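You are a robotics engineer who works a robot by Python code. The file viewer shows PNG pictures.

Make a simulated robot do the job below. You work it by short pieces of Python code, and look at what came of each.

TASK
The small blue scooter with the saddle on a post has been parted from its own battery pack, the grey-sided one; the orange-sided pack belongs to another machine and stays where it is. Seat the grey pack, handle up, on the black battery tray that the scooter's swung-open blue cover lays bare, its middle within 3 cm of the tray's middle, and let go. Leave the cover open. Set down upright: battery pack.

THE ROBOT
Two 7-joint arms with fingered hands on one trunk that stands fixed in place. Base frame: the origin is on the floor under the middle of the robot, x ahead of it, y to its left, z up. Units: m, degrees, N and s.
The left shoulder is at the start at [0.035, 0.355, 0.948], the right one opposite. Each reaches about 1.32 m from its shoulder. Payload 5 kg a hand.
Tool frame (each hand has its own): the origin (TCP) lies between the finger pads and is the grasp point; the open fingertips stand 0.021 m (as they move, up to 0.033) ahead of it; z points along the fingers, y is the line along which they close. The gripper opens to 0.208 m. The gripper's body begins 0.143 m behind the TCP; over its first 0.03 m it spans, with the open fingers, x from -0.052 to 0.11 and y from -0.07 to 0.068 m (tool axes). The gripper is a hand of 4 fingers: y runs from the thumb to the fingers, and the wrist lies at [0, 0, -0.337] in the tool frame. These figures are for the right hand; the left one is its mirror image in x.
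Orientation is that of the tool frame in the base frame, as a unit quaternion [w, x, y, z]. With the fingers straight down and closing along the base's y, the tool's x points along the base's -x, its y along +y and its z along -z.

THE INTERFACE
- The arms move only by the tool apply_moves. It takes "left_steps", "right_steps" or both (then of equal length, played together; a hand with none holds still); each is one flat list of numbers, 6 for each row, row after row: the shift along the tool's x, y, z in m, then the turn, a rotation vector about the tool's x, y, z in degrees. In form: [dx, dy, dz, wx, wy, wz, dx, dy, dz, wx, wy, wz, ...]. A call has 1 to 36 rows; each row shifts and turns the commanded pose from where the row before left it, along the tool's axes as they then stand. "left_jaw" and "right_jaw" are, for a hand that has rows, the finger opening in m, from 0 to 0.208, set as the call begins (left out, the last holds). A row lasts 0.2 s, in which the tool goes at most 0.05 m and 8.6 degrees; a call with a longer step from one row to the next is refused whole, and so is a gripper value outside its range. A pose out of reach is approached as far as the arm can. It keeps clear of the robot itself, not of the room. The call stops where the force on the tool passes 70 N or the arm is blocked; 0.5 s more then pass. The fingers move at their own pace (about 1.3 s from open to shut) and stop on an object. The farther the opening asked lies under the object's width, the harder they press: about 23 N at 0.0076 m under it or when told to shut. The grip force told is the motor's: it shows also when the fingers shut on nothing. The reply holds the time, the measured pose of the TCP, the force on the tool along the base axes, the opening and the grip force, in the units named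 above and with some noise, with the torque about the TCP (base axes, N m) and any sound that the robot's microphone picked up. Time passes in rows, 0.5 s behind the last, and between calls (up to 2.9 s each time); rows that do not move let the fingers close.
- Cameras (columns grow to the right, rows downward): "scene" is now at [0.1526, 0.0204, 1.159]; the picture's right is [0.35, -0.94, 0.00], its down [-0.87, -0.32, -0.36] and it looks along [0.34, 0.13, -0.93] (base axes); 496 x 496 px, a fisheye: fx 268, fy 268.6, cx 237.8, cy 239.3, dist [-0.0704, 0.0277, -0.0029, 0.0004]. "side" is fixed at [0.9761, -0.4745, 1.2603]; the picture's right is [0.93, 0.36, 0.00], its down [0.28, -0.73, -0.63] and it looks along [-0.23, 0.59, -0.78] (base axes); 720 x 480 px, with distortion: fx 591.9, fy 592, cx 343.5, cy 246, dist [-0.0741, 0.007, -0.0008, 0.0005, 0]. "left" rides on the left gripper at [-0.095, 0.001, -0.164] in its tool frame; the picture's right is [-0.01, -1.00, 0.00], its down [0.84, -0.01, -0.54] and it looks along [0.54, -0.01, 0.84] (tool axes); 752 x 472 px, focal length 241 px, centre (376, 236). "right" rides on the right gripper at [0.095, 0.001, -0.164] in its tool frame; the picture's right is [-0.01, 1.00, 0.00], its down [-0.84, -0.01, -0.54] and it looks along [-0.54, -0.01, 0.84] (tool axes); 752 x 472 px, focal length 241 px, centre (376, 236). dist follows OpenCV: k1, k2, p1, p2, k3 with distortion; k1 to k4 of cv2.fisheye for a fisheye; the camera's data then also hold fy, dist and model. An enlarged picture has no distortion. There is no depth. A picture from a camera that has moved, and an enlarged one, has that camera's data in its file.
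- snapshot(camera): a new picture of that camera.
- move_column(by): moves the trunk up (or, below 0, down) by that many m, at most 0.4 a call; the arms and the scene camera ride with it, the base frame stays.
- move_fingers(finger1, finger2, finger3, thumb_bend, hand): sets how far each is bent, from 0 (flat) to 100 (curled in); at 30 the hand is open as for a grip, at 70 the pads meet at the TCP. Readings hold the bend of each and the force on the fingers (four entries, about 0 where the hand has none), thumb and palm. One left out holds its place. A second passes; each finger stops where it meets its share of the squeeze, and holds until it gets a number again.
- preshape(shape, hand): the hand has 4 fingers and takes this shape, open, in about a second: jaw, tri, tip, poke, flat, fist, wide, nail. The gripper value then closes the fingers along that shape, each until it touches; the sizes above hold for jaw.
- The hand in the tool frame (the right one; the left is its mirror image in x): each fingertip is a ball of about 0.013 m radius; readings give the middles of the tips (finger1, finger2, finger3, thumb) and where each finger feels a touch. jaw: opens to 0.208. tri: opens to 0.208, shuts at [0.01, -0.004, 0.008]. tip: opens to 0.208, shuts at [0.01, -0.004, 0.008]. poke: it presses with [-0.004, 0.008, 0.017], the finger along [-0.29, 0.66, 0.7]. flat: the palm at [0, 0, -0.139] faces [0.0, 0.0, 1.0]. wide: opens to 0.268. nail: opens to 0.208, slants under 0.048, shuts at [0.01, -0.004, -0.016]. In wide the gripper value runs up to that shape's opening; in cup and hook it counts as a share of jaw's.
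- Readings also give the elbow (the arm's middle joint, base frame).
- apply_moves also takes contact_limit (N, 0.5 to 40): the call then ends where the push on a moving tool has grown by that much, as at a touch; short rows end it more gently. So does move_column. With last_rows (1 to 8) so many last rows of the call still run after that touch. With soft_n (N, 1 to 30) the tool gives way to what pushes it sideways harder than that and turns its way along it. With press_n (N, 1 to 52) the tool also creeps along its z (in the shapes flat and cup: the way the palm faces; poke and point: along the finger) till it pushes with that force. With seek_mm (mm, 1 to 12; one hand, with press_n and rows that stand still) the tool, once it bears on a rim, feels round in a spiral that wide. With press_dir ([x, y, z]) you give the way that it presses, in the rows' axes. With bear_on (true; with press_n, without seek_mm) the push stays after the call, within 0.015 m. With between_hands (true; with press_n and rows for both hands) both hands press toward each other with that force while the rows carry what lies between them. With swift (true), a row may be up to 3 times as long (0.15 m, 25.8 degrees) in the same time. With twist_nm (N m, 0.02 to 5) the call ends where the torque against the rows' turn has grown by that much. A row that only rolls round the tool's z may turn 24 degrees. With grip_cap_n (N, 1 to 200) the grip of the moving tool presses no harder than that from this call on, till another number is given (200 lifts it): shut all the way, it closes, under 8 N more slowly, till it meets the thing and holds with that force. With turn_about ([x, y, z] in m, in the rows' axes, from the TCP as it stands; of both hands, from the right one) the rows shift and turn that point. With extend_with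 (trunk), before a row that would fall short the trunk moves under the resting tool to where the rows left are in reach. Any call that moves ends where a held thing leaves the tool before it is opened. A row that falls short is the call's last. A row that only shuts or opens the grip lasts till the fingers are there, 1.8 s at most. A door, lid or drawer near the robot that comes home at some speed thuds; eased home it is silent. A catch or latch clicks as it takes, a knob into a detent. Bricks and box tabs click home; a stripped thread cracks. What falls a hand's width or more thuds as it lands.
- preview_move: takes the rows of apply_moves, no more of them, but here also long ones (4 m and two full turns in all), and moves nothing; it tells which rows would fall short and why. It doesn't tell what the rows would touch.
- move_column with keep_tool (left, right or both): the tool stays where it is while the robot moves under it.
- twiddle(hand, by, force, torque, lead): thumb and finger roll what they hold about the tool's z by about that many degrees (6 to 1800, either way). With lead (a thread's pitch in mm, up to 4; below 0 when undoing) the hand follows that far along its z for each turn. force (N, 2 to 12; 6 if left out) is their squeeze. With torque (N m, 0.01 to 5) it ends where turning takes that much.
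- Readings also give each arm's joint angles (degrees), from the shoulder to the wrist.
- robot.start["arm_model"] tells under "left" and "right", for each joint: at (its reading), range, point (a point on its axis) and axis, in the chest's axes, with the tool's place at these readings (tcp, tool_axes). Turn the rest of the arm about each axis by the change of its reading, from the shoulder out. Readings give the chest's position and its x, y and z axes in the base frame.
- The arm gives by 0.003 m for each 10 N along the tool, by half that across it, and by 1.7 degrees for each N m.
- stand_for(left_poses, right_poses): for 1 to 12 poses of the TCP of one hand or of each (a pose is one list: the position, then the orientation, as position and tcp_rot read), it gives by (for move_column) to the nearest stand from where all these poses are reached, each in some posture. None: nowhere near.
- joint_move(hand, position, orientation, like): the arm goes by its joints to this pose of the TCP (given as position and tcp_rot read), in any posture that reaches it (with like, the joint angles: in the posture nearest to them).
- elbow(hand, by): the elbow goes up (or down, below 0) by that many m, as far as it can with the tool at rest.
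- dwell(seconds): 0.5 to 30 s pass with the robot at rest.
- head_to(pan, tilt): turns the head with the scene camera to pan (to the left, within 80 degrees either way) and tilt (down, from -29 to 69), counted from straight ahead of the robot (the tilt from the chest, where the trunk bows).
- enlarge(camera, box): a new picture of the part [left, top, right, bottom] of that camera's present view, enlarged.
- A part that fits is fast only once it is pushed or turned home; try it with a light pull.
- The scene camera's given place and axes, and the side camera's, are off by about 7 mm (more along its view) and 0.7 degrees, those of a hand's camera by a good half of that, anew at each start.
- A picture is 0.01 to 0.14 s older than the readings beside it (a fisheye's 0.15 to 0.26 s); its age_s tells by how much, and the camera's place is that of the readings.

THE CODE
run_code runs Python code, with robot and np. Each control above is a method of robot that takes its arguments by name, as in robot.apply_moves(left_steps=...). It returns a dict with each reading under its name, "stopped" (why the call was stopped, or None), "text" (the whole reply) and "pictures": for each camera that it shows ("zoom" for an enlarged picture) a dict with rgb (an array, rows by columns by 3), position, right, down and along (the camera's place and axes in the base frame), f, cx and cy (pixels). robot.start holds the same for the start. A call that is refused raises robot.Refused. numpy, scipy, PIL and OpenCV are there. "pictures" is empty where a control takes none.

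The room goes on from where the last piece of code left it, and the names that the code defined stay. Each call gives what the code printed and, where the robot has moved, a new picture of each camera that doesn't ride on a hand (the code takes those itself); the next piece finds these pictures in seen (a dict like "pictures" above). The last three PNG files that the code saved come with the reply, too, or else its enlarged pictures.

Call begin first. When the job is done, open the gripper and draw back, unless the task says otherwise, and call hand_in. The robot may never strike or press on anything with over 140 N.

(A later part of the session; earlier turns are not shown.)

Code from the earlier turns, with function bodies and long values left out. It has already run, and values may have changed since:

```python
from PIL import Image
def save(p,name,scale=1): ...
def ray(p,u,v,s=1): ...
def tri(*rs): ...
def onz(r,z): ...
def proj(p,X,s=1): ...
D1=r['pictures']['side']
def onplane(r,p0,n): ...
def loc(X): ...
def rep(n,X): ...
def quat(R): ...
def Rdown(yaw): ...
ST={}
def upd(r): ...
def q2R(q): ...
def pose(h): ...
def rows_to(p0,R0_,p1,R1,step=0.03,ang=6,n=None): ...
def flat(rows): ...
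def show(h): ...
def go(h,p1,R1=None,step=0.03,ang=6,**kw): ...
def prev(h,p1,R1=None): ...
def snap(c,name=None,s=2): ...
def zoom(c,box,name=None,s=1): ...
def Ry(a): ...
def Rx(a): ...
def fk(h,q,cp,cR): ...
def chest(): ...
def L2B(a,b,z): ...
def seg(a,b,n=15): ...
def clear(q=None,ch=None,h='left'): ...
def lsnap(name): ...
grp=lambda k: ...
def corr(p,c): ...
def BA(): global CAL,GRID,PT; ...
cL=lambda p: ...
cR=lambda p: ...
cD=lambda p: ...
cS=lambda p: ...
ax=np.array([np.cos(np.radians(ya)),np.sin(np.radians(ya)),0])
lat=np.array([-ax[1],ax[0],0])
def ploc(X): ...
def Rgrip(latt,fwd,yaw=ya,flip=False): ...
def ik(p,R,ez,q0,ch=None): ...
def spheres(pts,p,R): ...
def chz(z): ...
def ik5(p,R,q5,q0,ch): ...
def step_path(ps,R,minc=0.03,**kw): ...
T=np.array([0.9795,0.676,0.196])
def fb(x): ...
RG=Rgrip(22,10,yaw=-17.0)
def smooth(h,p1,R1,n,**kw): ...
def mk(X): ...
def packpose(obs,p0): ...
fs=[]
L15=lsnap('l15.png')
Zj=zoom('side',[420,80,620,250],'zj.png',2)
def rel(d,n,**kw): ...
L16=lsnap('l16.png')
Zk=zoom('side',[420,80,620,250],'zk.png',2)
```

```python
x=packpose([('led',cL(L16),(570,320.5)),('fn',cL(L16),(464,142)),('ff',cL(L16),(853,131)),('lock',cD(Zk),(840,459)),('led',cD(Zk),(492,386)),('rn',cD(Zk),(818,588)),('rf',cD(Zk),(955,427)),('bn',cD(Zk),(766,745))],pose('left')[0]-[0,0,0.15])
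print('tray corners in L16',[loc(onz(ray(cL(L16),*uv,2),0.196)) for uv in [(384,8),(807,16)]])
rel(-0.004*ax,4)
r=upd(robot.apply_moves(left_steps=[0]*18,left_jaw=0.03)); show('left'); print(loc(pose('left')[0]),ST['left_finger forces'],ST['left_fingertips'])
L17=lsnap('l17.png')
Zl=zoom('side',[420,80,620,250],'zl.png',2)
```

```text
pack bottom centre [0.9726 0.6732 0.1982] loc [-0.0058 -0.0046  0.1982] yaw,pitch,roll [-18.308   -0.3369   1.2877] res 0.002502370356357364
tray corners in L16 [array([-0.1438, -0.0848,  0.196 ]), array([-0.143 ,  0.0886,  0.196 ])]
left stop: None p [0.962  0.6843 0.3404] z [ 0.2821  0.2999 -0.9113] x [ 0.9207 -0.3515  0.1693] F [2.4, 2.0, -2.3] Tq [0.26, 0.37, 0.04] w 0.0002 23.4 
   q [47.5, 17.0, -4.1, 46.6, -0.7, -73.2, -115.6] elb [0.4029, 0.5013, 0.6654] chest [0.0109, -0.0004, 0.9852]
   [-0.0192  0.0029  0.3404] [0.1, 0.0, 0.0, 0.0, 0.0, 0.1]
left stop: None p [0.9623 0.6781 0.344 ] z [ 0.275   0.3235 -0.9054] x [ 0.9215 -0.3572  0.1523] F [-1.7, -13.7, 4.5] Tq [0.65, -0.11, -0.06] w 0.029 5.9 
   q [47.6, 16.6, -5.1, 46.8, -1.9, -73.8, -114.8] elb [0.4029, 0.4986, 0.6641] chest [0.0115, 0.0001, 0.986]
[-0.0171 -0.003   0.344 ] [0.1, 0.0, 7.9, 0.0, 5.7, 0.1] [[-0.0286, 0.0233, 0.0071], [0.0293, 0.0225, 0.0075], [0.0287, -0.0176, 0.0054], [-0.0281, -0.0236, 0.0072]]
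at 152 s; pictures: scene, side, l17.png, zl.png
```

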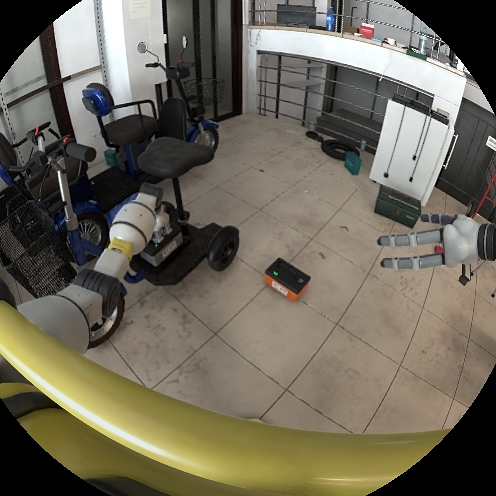

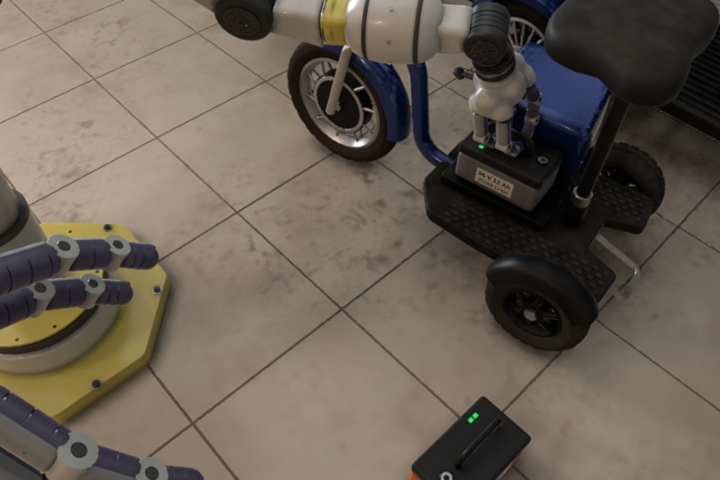

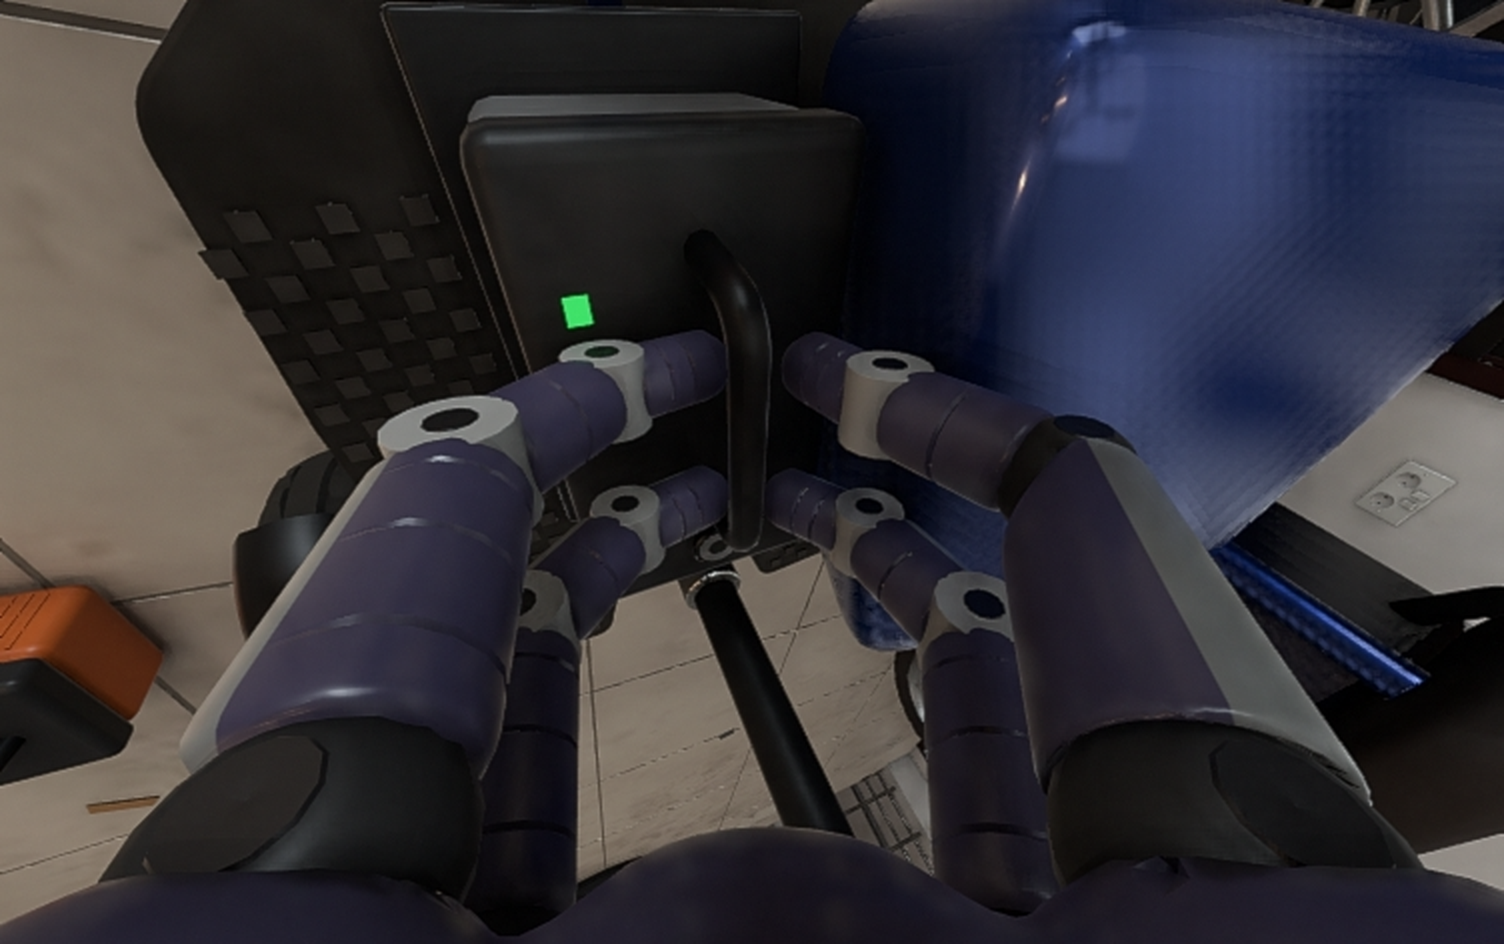

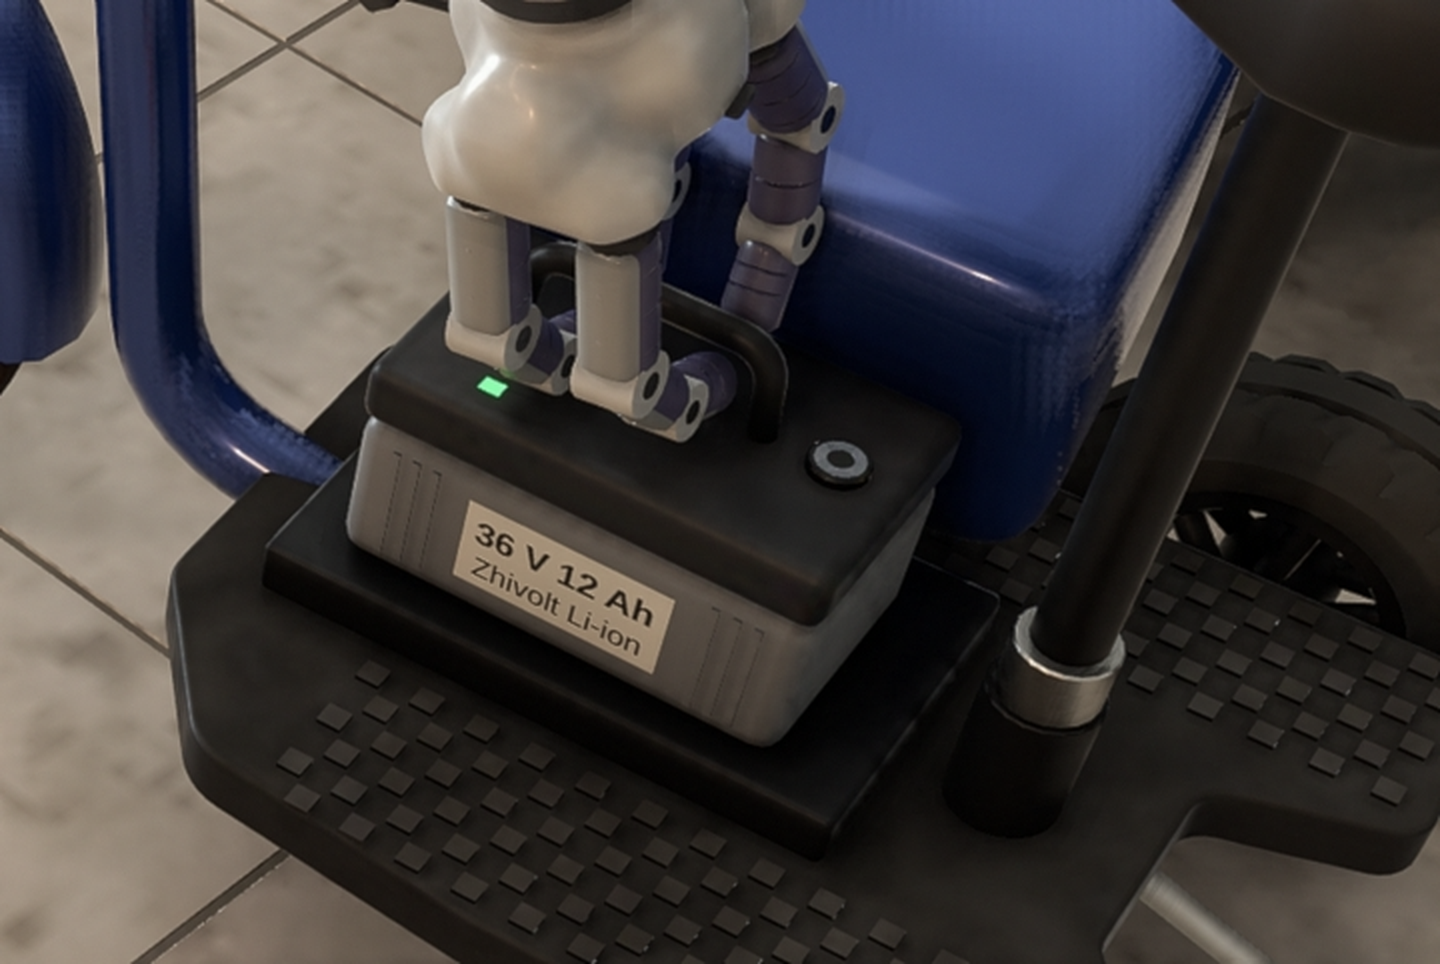

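```python
rel(-0.009*lat+[0,0,0.004],4)
print(ST['left_fingertips'])
p,R=pose('left')
rel(-0.02*R[:,2],6,contact_limit=6)
if not ST['stopped']:
    rel(-0.04*R[:,2]-0.01*lat-0.005*ax,6,contact_limit=6)
L18=lsnap('l18.png')
Zm=zoom('side',[400,20,680,260],'zm.png',2)
```

```text
left stop: None p [0.9544 0.6752 0.3453] z [ 0.2858  0.2969 -0.9111] x [ 0.9192 -0.3538  0.1731] F [-1.0, -2.3, 2.6] Tq [0.17, 0.09, -0.14] w 0.0291 0.1 
   q [45.7, 16.9, -4.0, 50.3, -0.2, -75.0, -115.4] elb [0.3917, 0.5016, 0.6518] chest [0.0114, 0.0003, 0.986]
   [-0.0238 -0.008   0.3453] [3.7, 0.0, 3.8, 0.1, 0.1, 0.0]
[[-0.0288, 0.0238, 0.0067], [0.0293, 0.0274, 0.0095], [0.0295, -0.0245, 0.0083], [-0.0288, -0.027, 0.0079]]
left stop: None p [0.951  0.6707 0.3604] z [ 0.2862  0.2915 -0.9128] x [ 0.92   -0.3497  0.1768] F [0.2, -0.8, -0.6] Tq [0.02, -0.02, 0.01] w 0.0303 0.0 
   q [44.9, 17.1, -3.8, 53.8, 0.1, -77.7, -115.2] elb [0.3882, 0.5005, 0.65] chest [0.0116, 0.0004, 0.9859]
   [-0.0258 -0.0133  0.3604] [0.0, 0.1, 0.0, 0.0, 0.1, 0.1]
left stop: None p [0.9311 0.6487 0.3985] z [ 0.2883  0.2929 -0.9116] x [ 0.9196 -0.3501  0.1783] F [-0.5, -0.3, 0.0] Tq [-0.02, -0.04, -0.01] w 0.0303 0.1 
   q [42.1, 17.3, -3.9, 63.7, 0.4, -84.9, -114.3] elb [0.3701, 0.5028, 0.6338] chest [0.0116, 0.0004, 0.9859]
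   [-0.0384 -0.0401  0.3985] [0.1, 0.0, 0.1, 0.1, 0.0, 0.0]
at 158 s; pictures: scene, side, l18.png, zm.png
```

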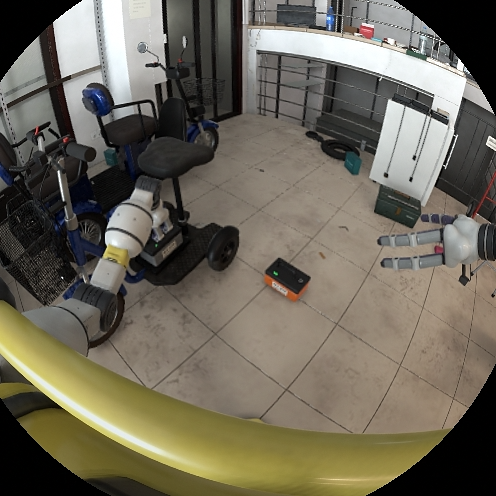

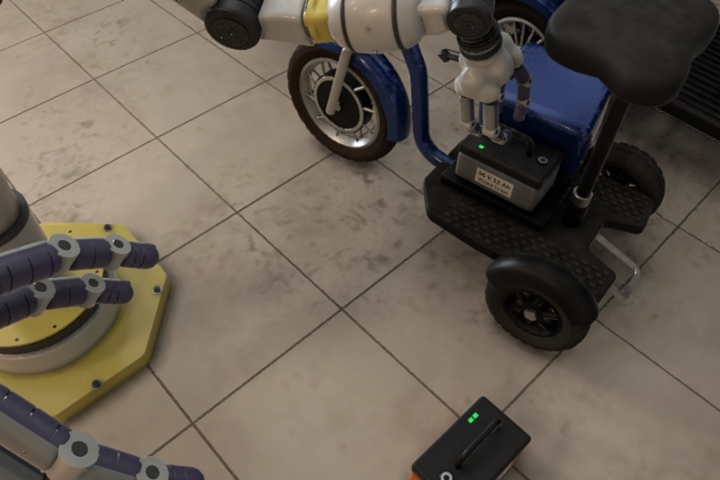

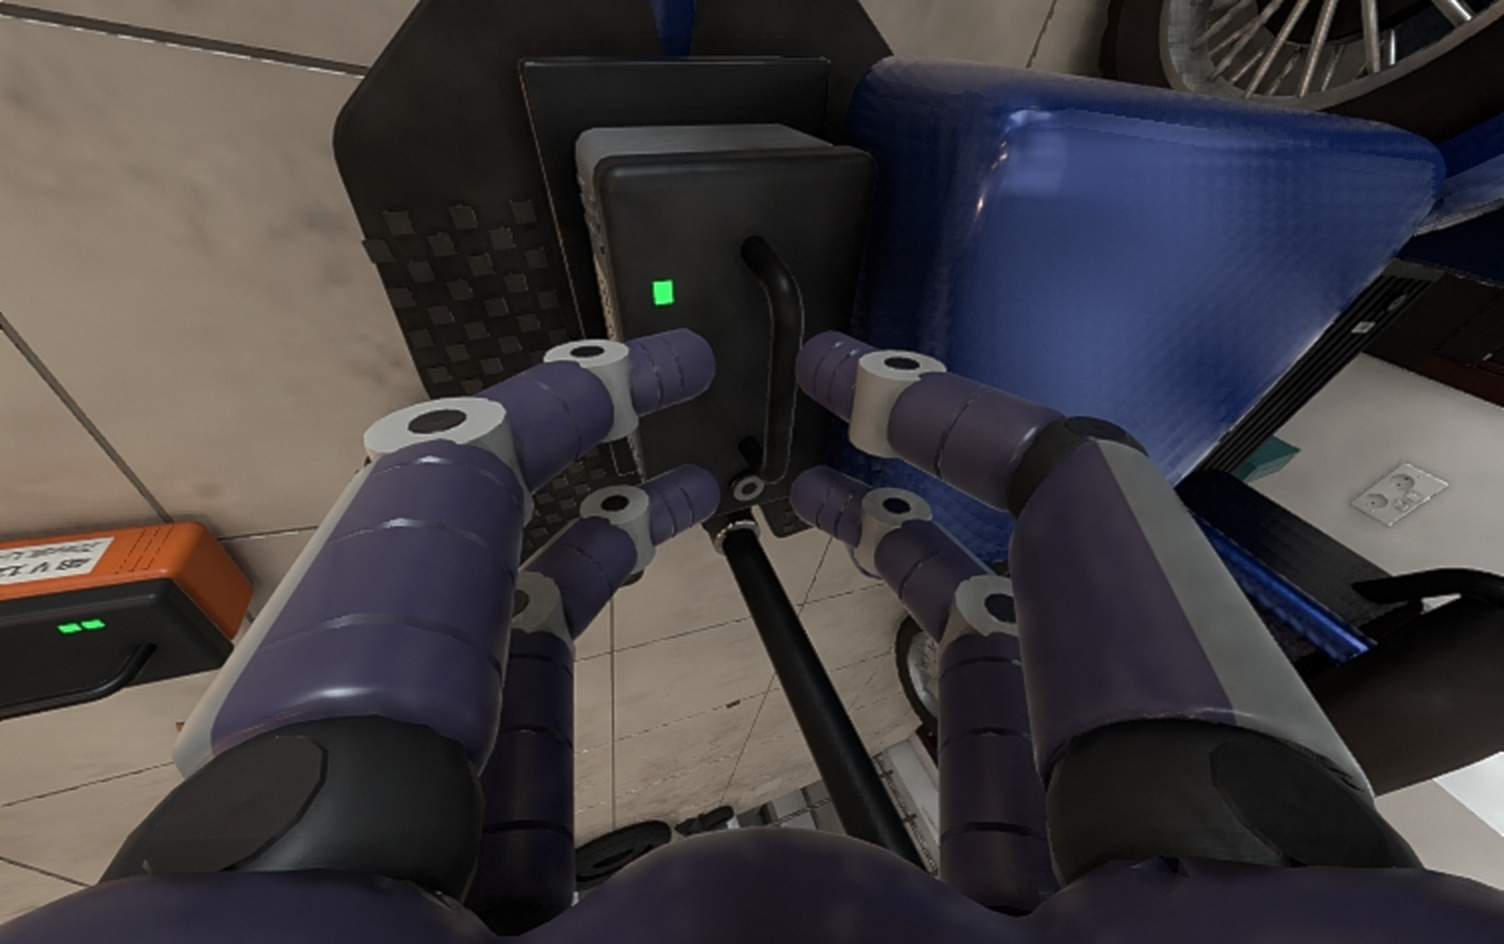

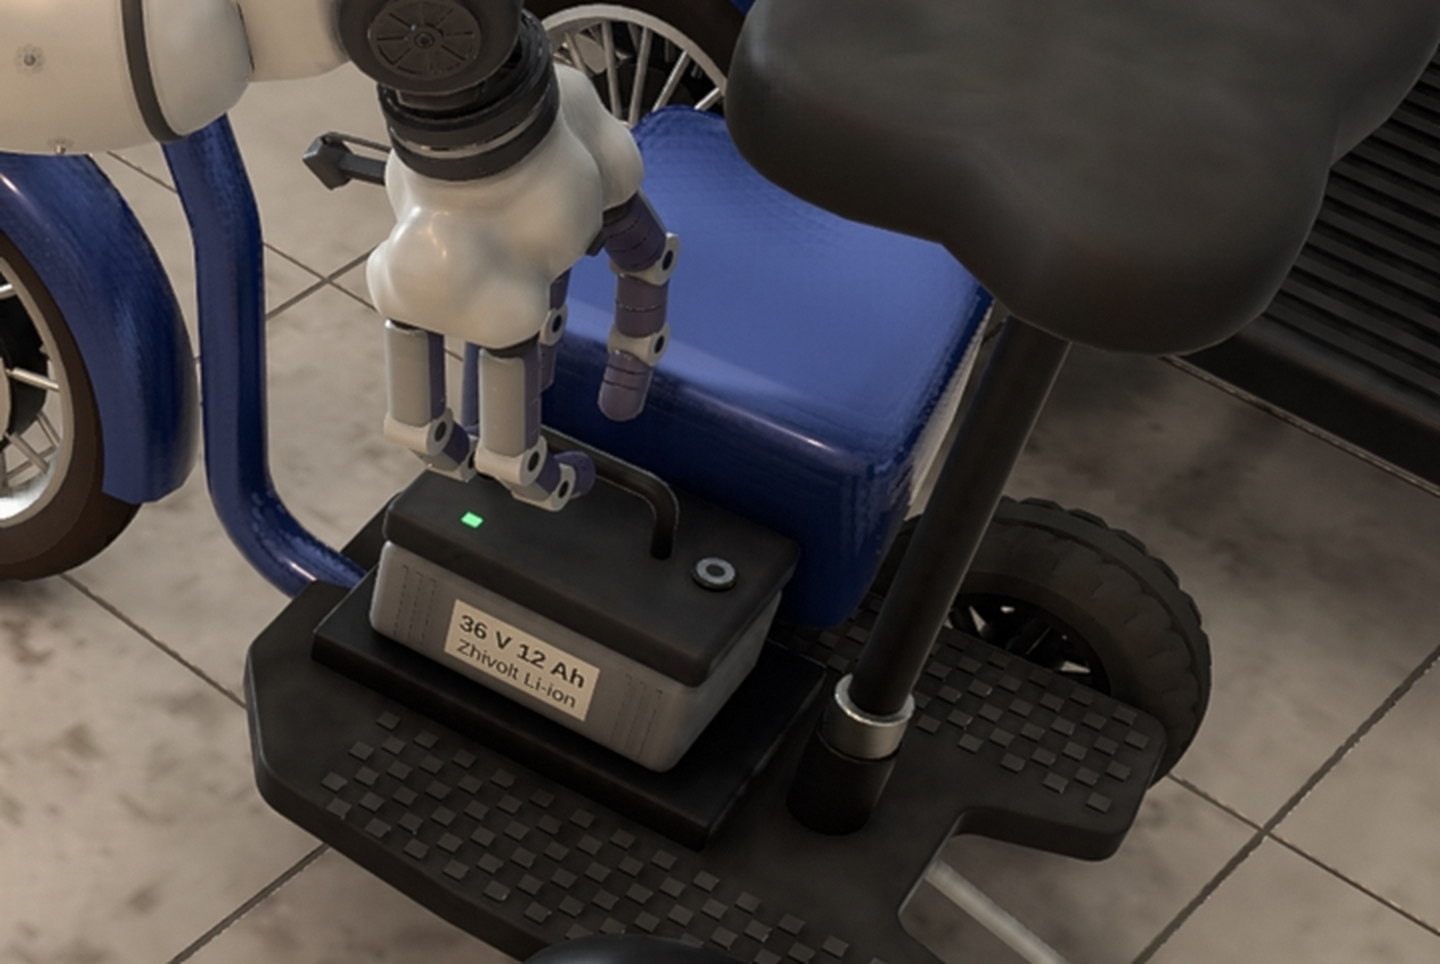

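```python
x=packpose([('led',cL(L18),(663,292)),('lock',cL(L18),(748,488)),('fn',cL(L18),(604,170)),('ff',cL(L18),(870,158)),('lock',cD(Zm),(715,571)),('led',cD(Zm),(471,520)),('rn',cD(Zm),(700,660)),('bn',cD(Zm),(661,770))],T)
print('tray corners',[loc(onz(ray(cL(L18),*uv,2),0.196)) for uv in [(522,62),(828,60)]],[loc(onz(ray(cD(Zm),*uv,2),0.196)) for uv in [(314,633),(712,823),(826,668)]])
ok=step_path([L2B(-0.05,-0.15,0.42),L2B(-0.06,-0.32,0.42),L2B(-0.06,-0.48,0.42)],RG,step=0.02)
if ok:
    upd(robot.apply_moves(left_steps=[0]*12,left_jaw=0.208)); show('left')
Zn=zoom('side',[400,20,680,300],'zn.png',2)
D2=snap('side')
Image.fromarray(np.clip(np.abs(D2['rgb'].astype(int)-D1['rgb'].astype(int))*3,0,255).astype(np.uint8)).save('diff.png')
Zo=zoom('scene',[90,130,270,310],'zo.png',2)
```

```text
pack bottom centre [0.9719 0.6744 0.1998] loc [-0.0068 -0.0037  0.1998] yaw,pitch,roll [-17.9869   0.1713   2.0274] res 0.0019865785304743477
tray corners [array([-0.1431, -0.0851,  0.196 ]), array([-0.1421,  0.0872,  0.196 ])] [array([-0.1409, -0.0862,  0.196 ]), array([ 0.1408, -0.0823,  0.196 ]), array([0.1416, 0.0857, 0.196 ])]
left stop: None p [0.8899 0.5463 0.4187] z [ 0.2821  0.2977 -0.912 ] x [ 0.9201 -0.3532  0.1693] F [0.2, 0.7, -0.9] Tq [0.05, 0.01, -0.03] w 0.0303 0.2 
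   q [36.7, 13.0, -6.7, 77.4, -3.1, -94.3, -109.3] elb [0.3395, 0.4629, 0.5948] chest [0.0116, 0.0005, 0.9865]
    {'basket': 0.153, 'bar': 0.232, 'stem': 0.199, 'fwheel': 0.252, 'seat': 0.1, 'cover': 0.229, 'post': 0.239} loc [-0.0483 -0.1501  0.4187]
left stop: None p [0.8297 0.3881 0.4222] z [ 0.2707  0.3059 -0.9127] x [ 0.9242 -0.3479  0.1575] F [0.8, 1.0, -0.3] Tq [-0.04, 0.03, 0.01] w 0.0302 0.0 
   q [31.6, 4.7, -13.4, 88.4, -10.3, -103.2, -101.6] elb [0.3097, 0.3885, 0.5597] chest [0.0116, 0.0005, 0.9863]
    {'basket': 0.266, 'bar': 0.273, 'stem': 0.323, 'fwheel': 0.34, 'seat': 0.229, 'cover': 0.381, 'post': 0.373} loc [-0.0602 -0.3189  0.4222]
left stop: None p [0.7809 0.2334 0.4189] z [ 0.2705  0.3063 -0.9127] x [ 0.9248 -0.3461  0.1579] F [0.5, 1.0, 0.6] Tq [-0.05, 0.01, -0.02] w 0.0302 0.2 
   q [29.2, -4.2, -21.5, 90.5, -17.5, -107.7, -93.9] elb [0.2887, 0.3032, 0.5447] chest [0.0116, 0.0005, 0.986]
    {'basket': 0.348, 'bar': 0.339, 'stem': 0.445, 'fwheel': 0.419, 'seat': 0.368, 'cover': 0.532, 'post': 0.513} loc [-0.0622 -0.4811  0.4189]
left stop: None p [0.7811 0.2336 0.4188] z [ 0.2703  0.3002 -0.9148] x [ 0.9235 -0.3494  0.1582] F [0.4, 0.2, 0.4] Tq [0.03, 0.03, 0.01] w 0.2076 0.1 
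   q [29.2, -4.2, -21.3, 90.6, -17.2, -107.7, -94.0] elb [0.2909, 0.3053, 0.5475] chest [0.0116, 0.0004, 0.986]
at 165 s; pictures: scene, side, zn.png, diff.png, zo.png
```

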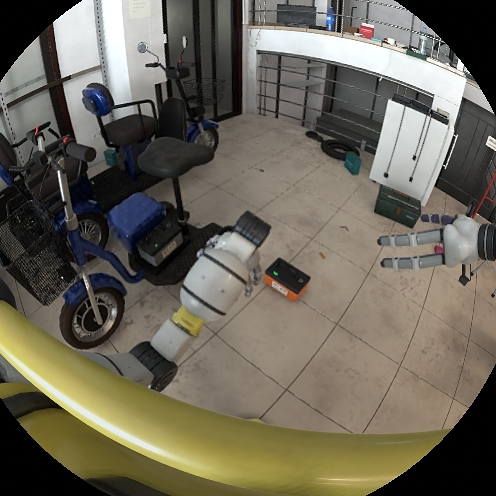

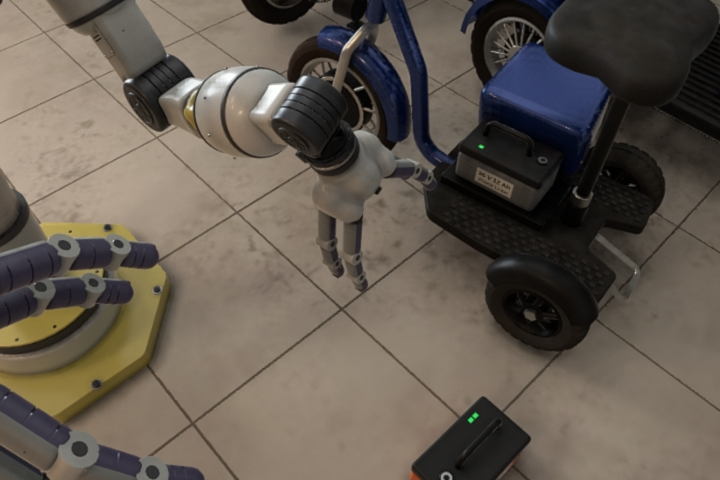

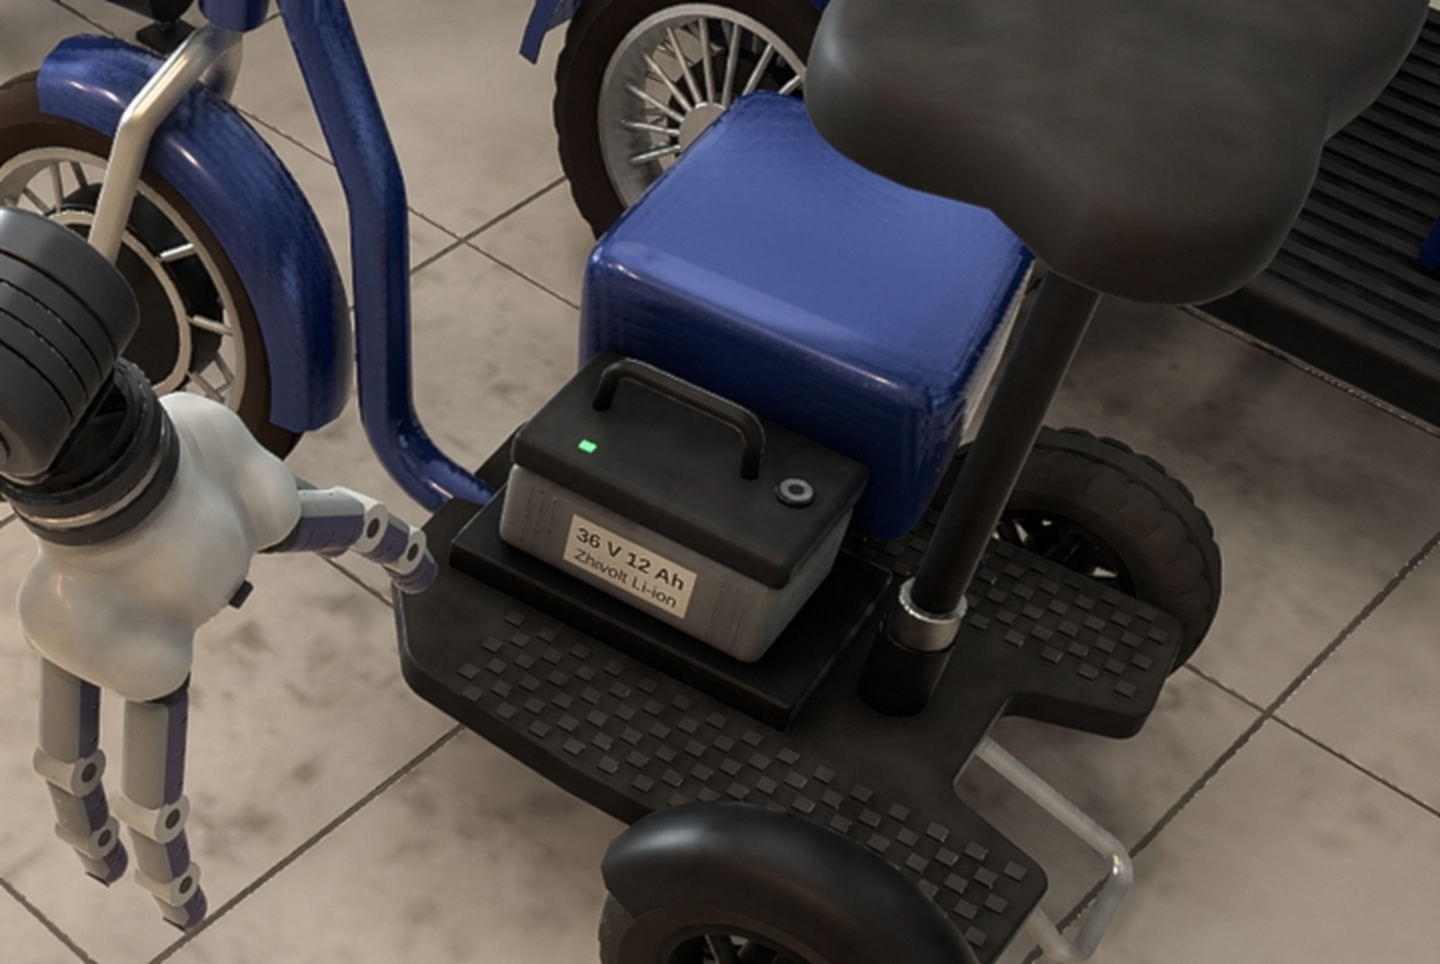

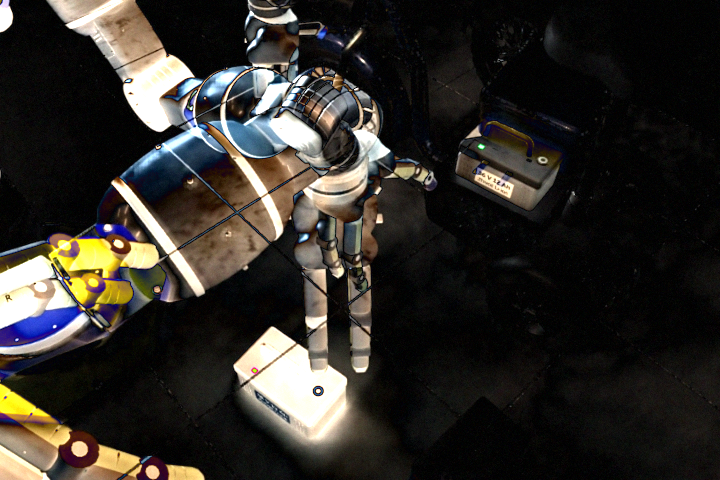

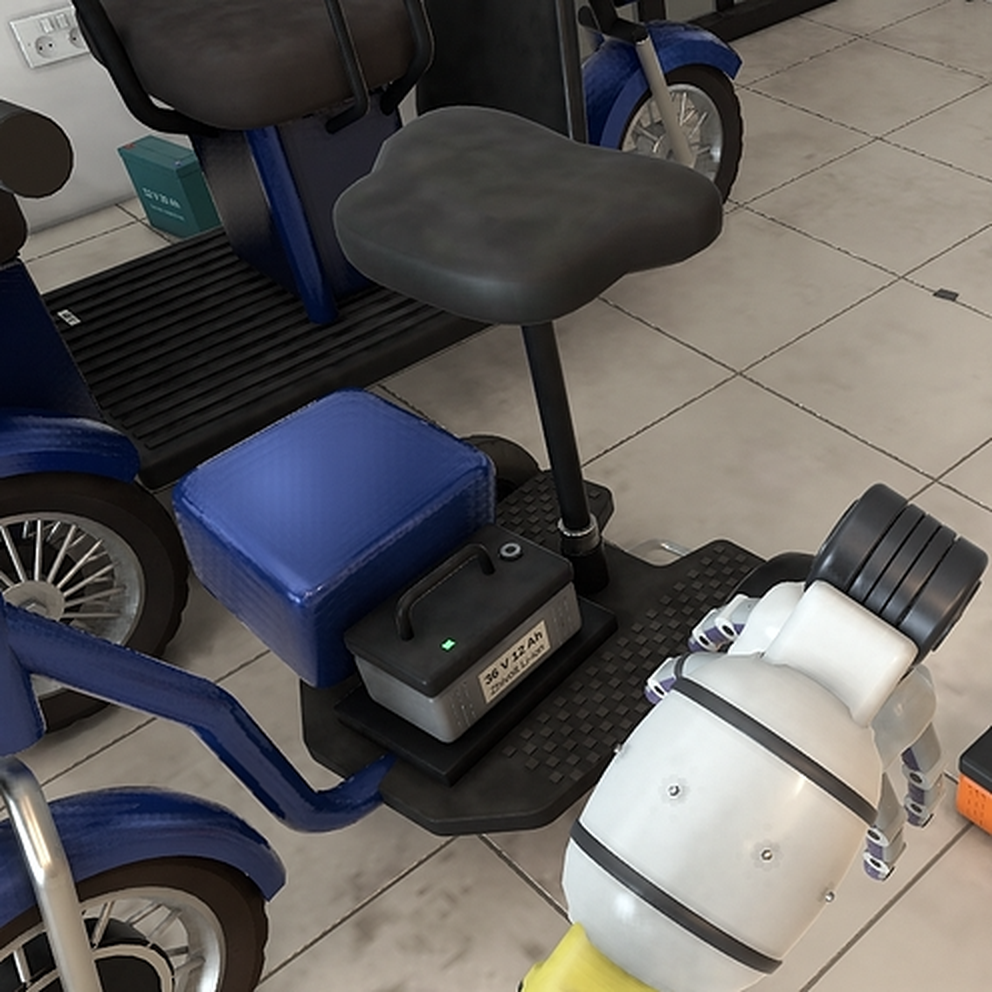

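Request:
hand_in()

```text
Handed in.
```

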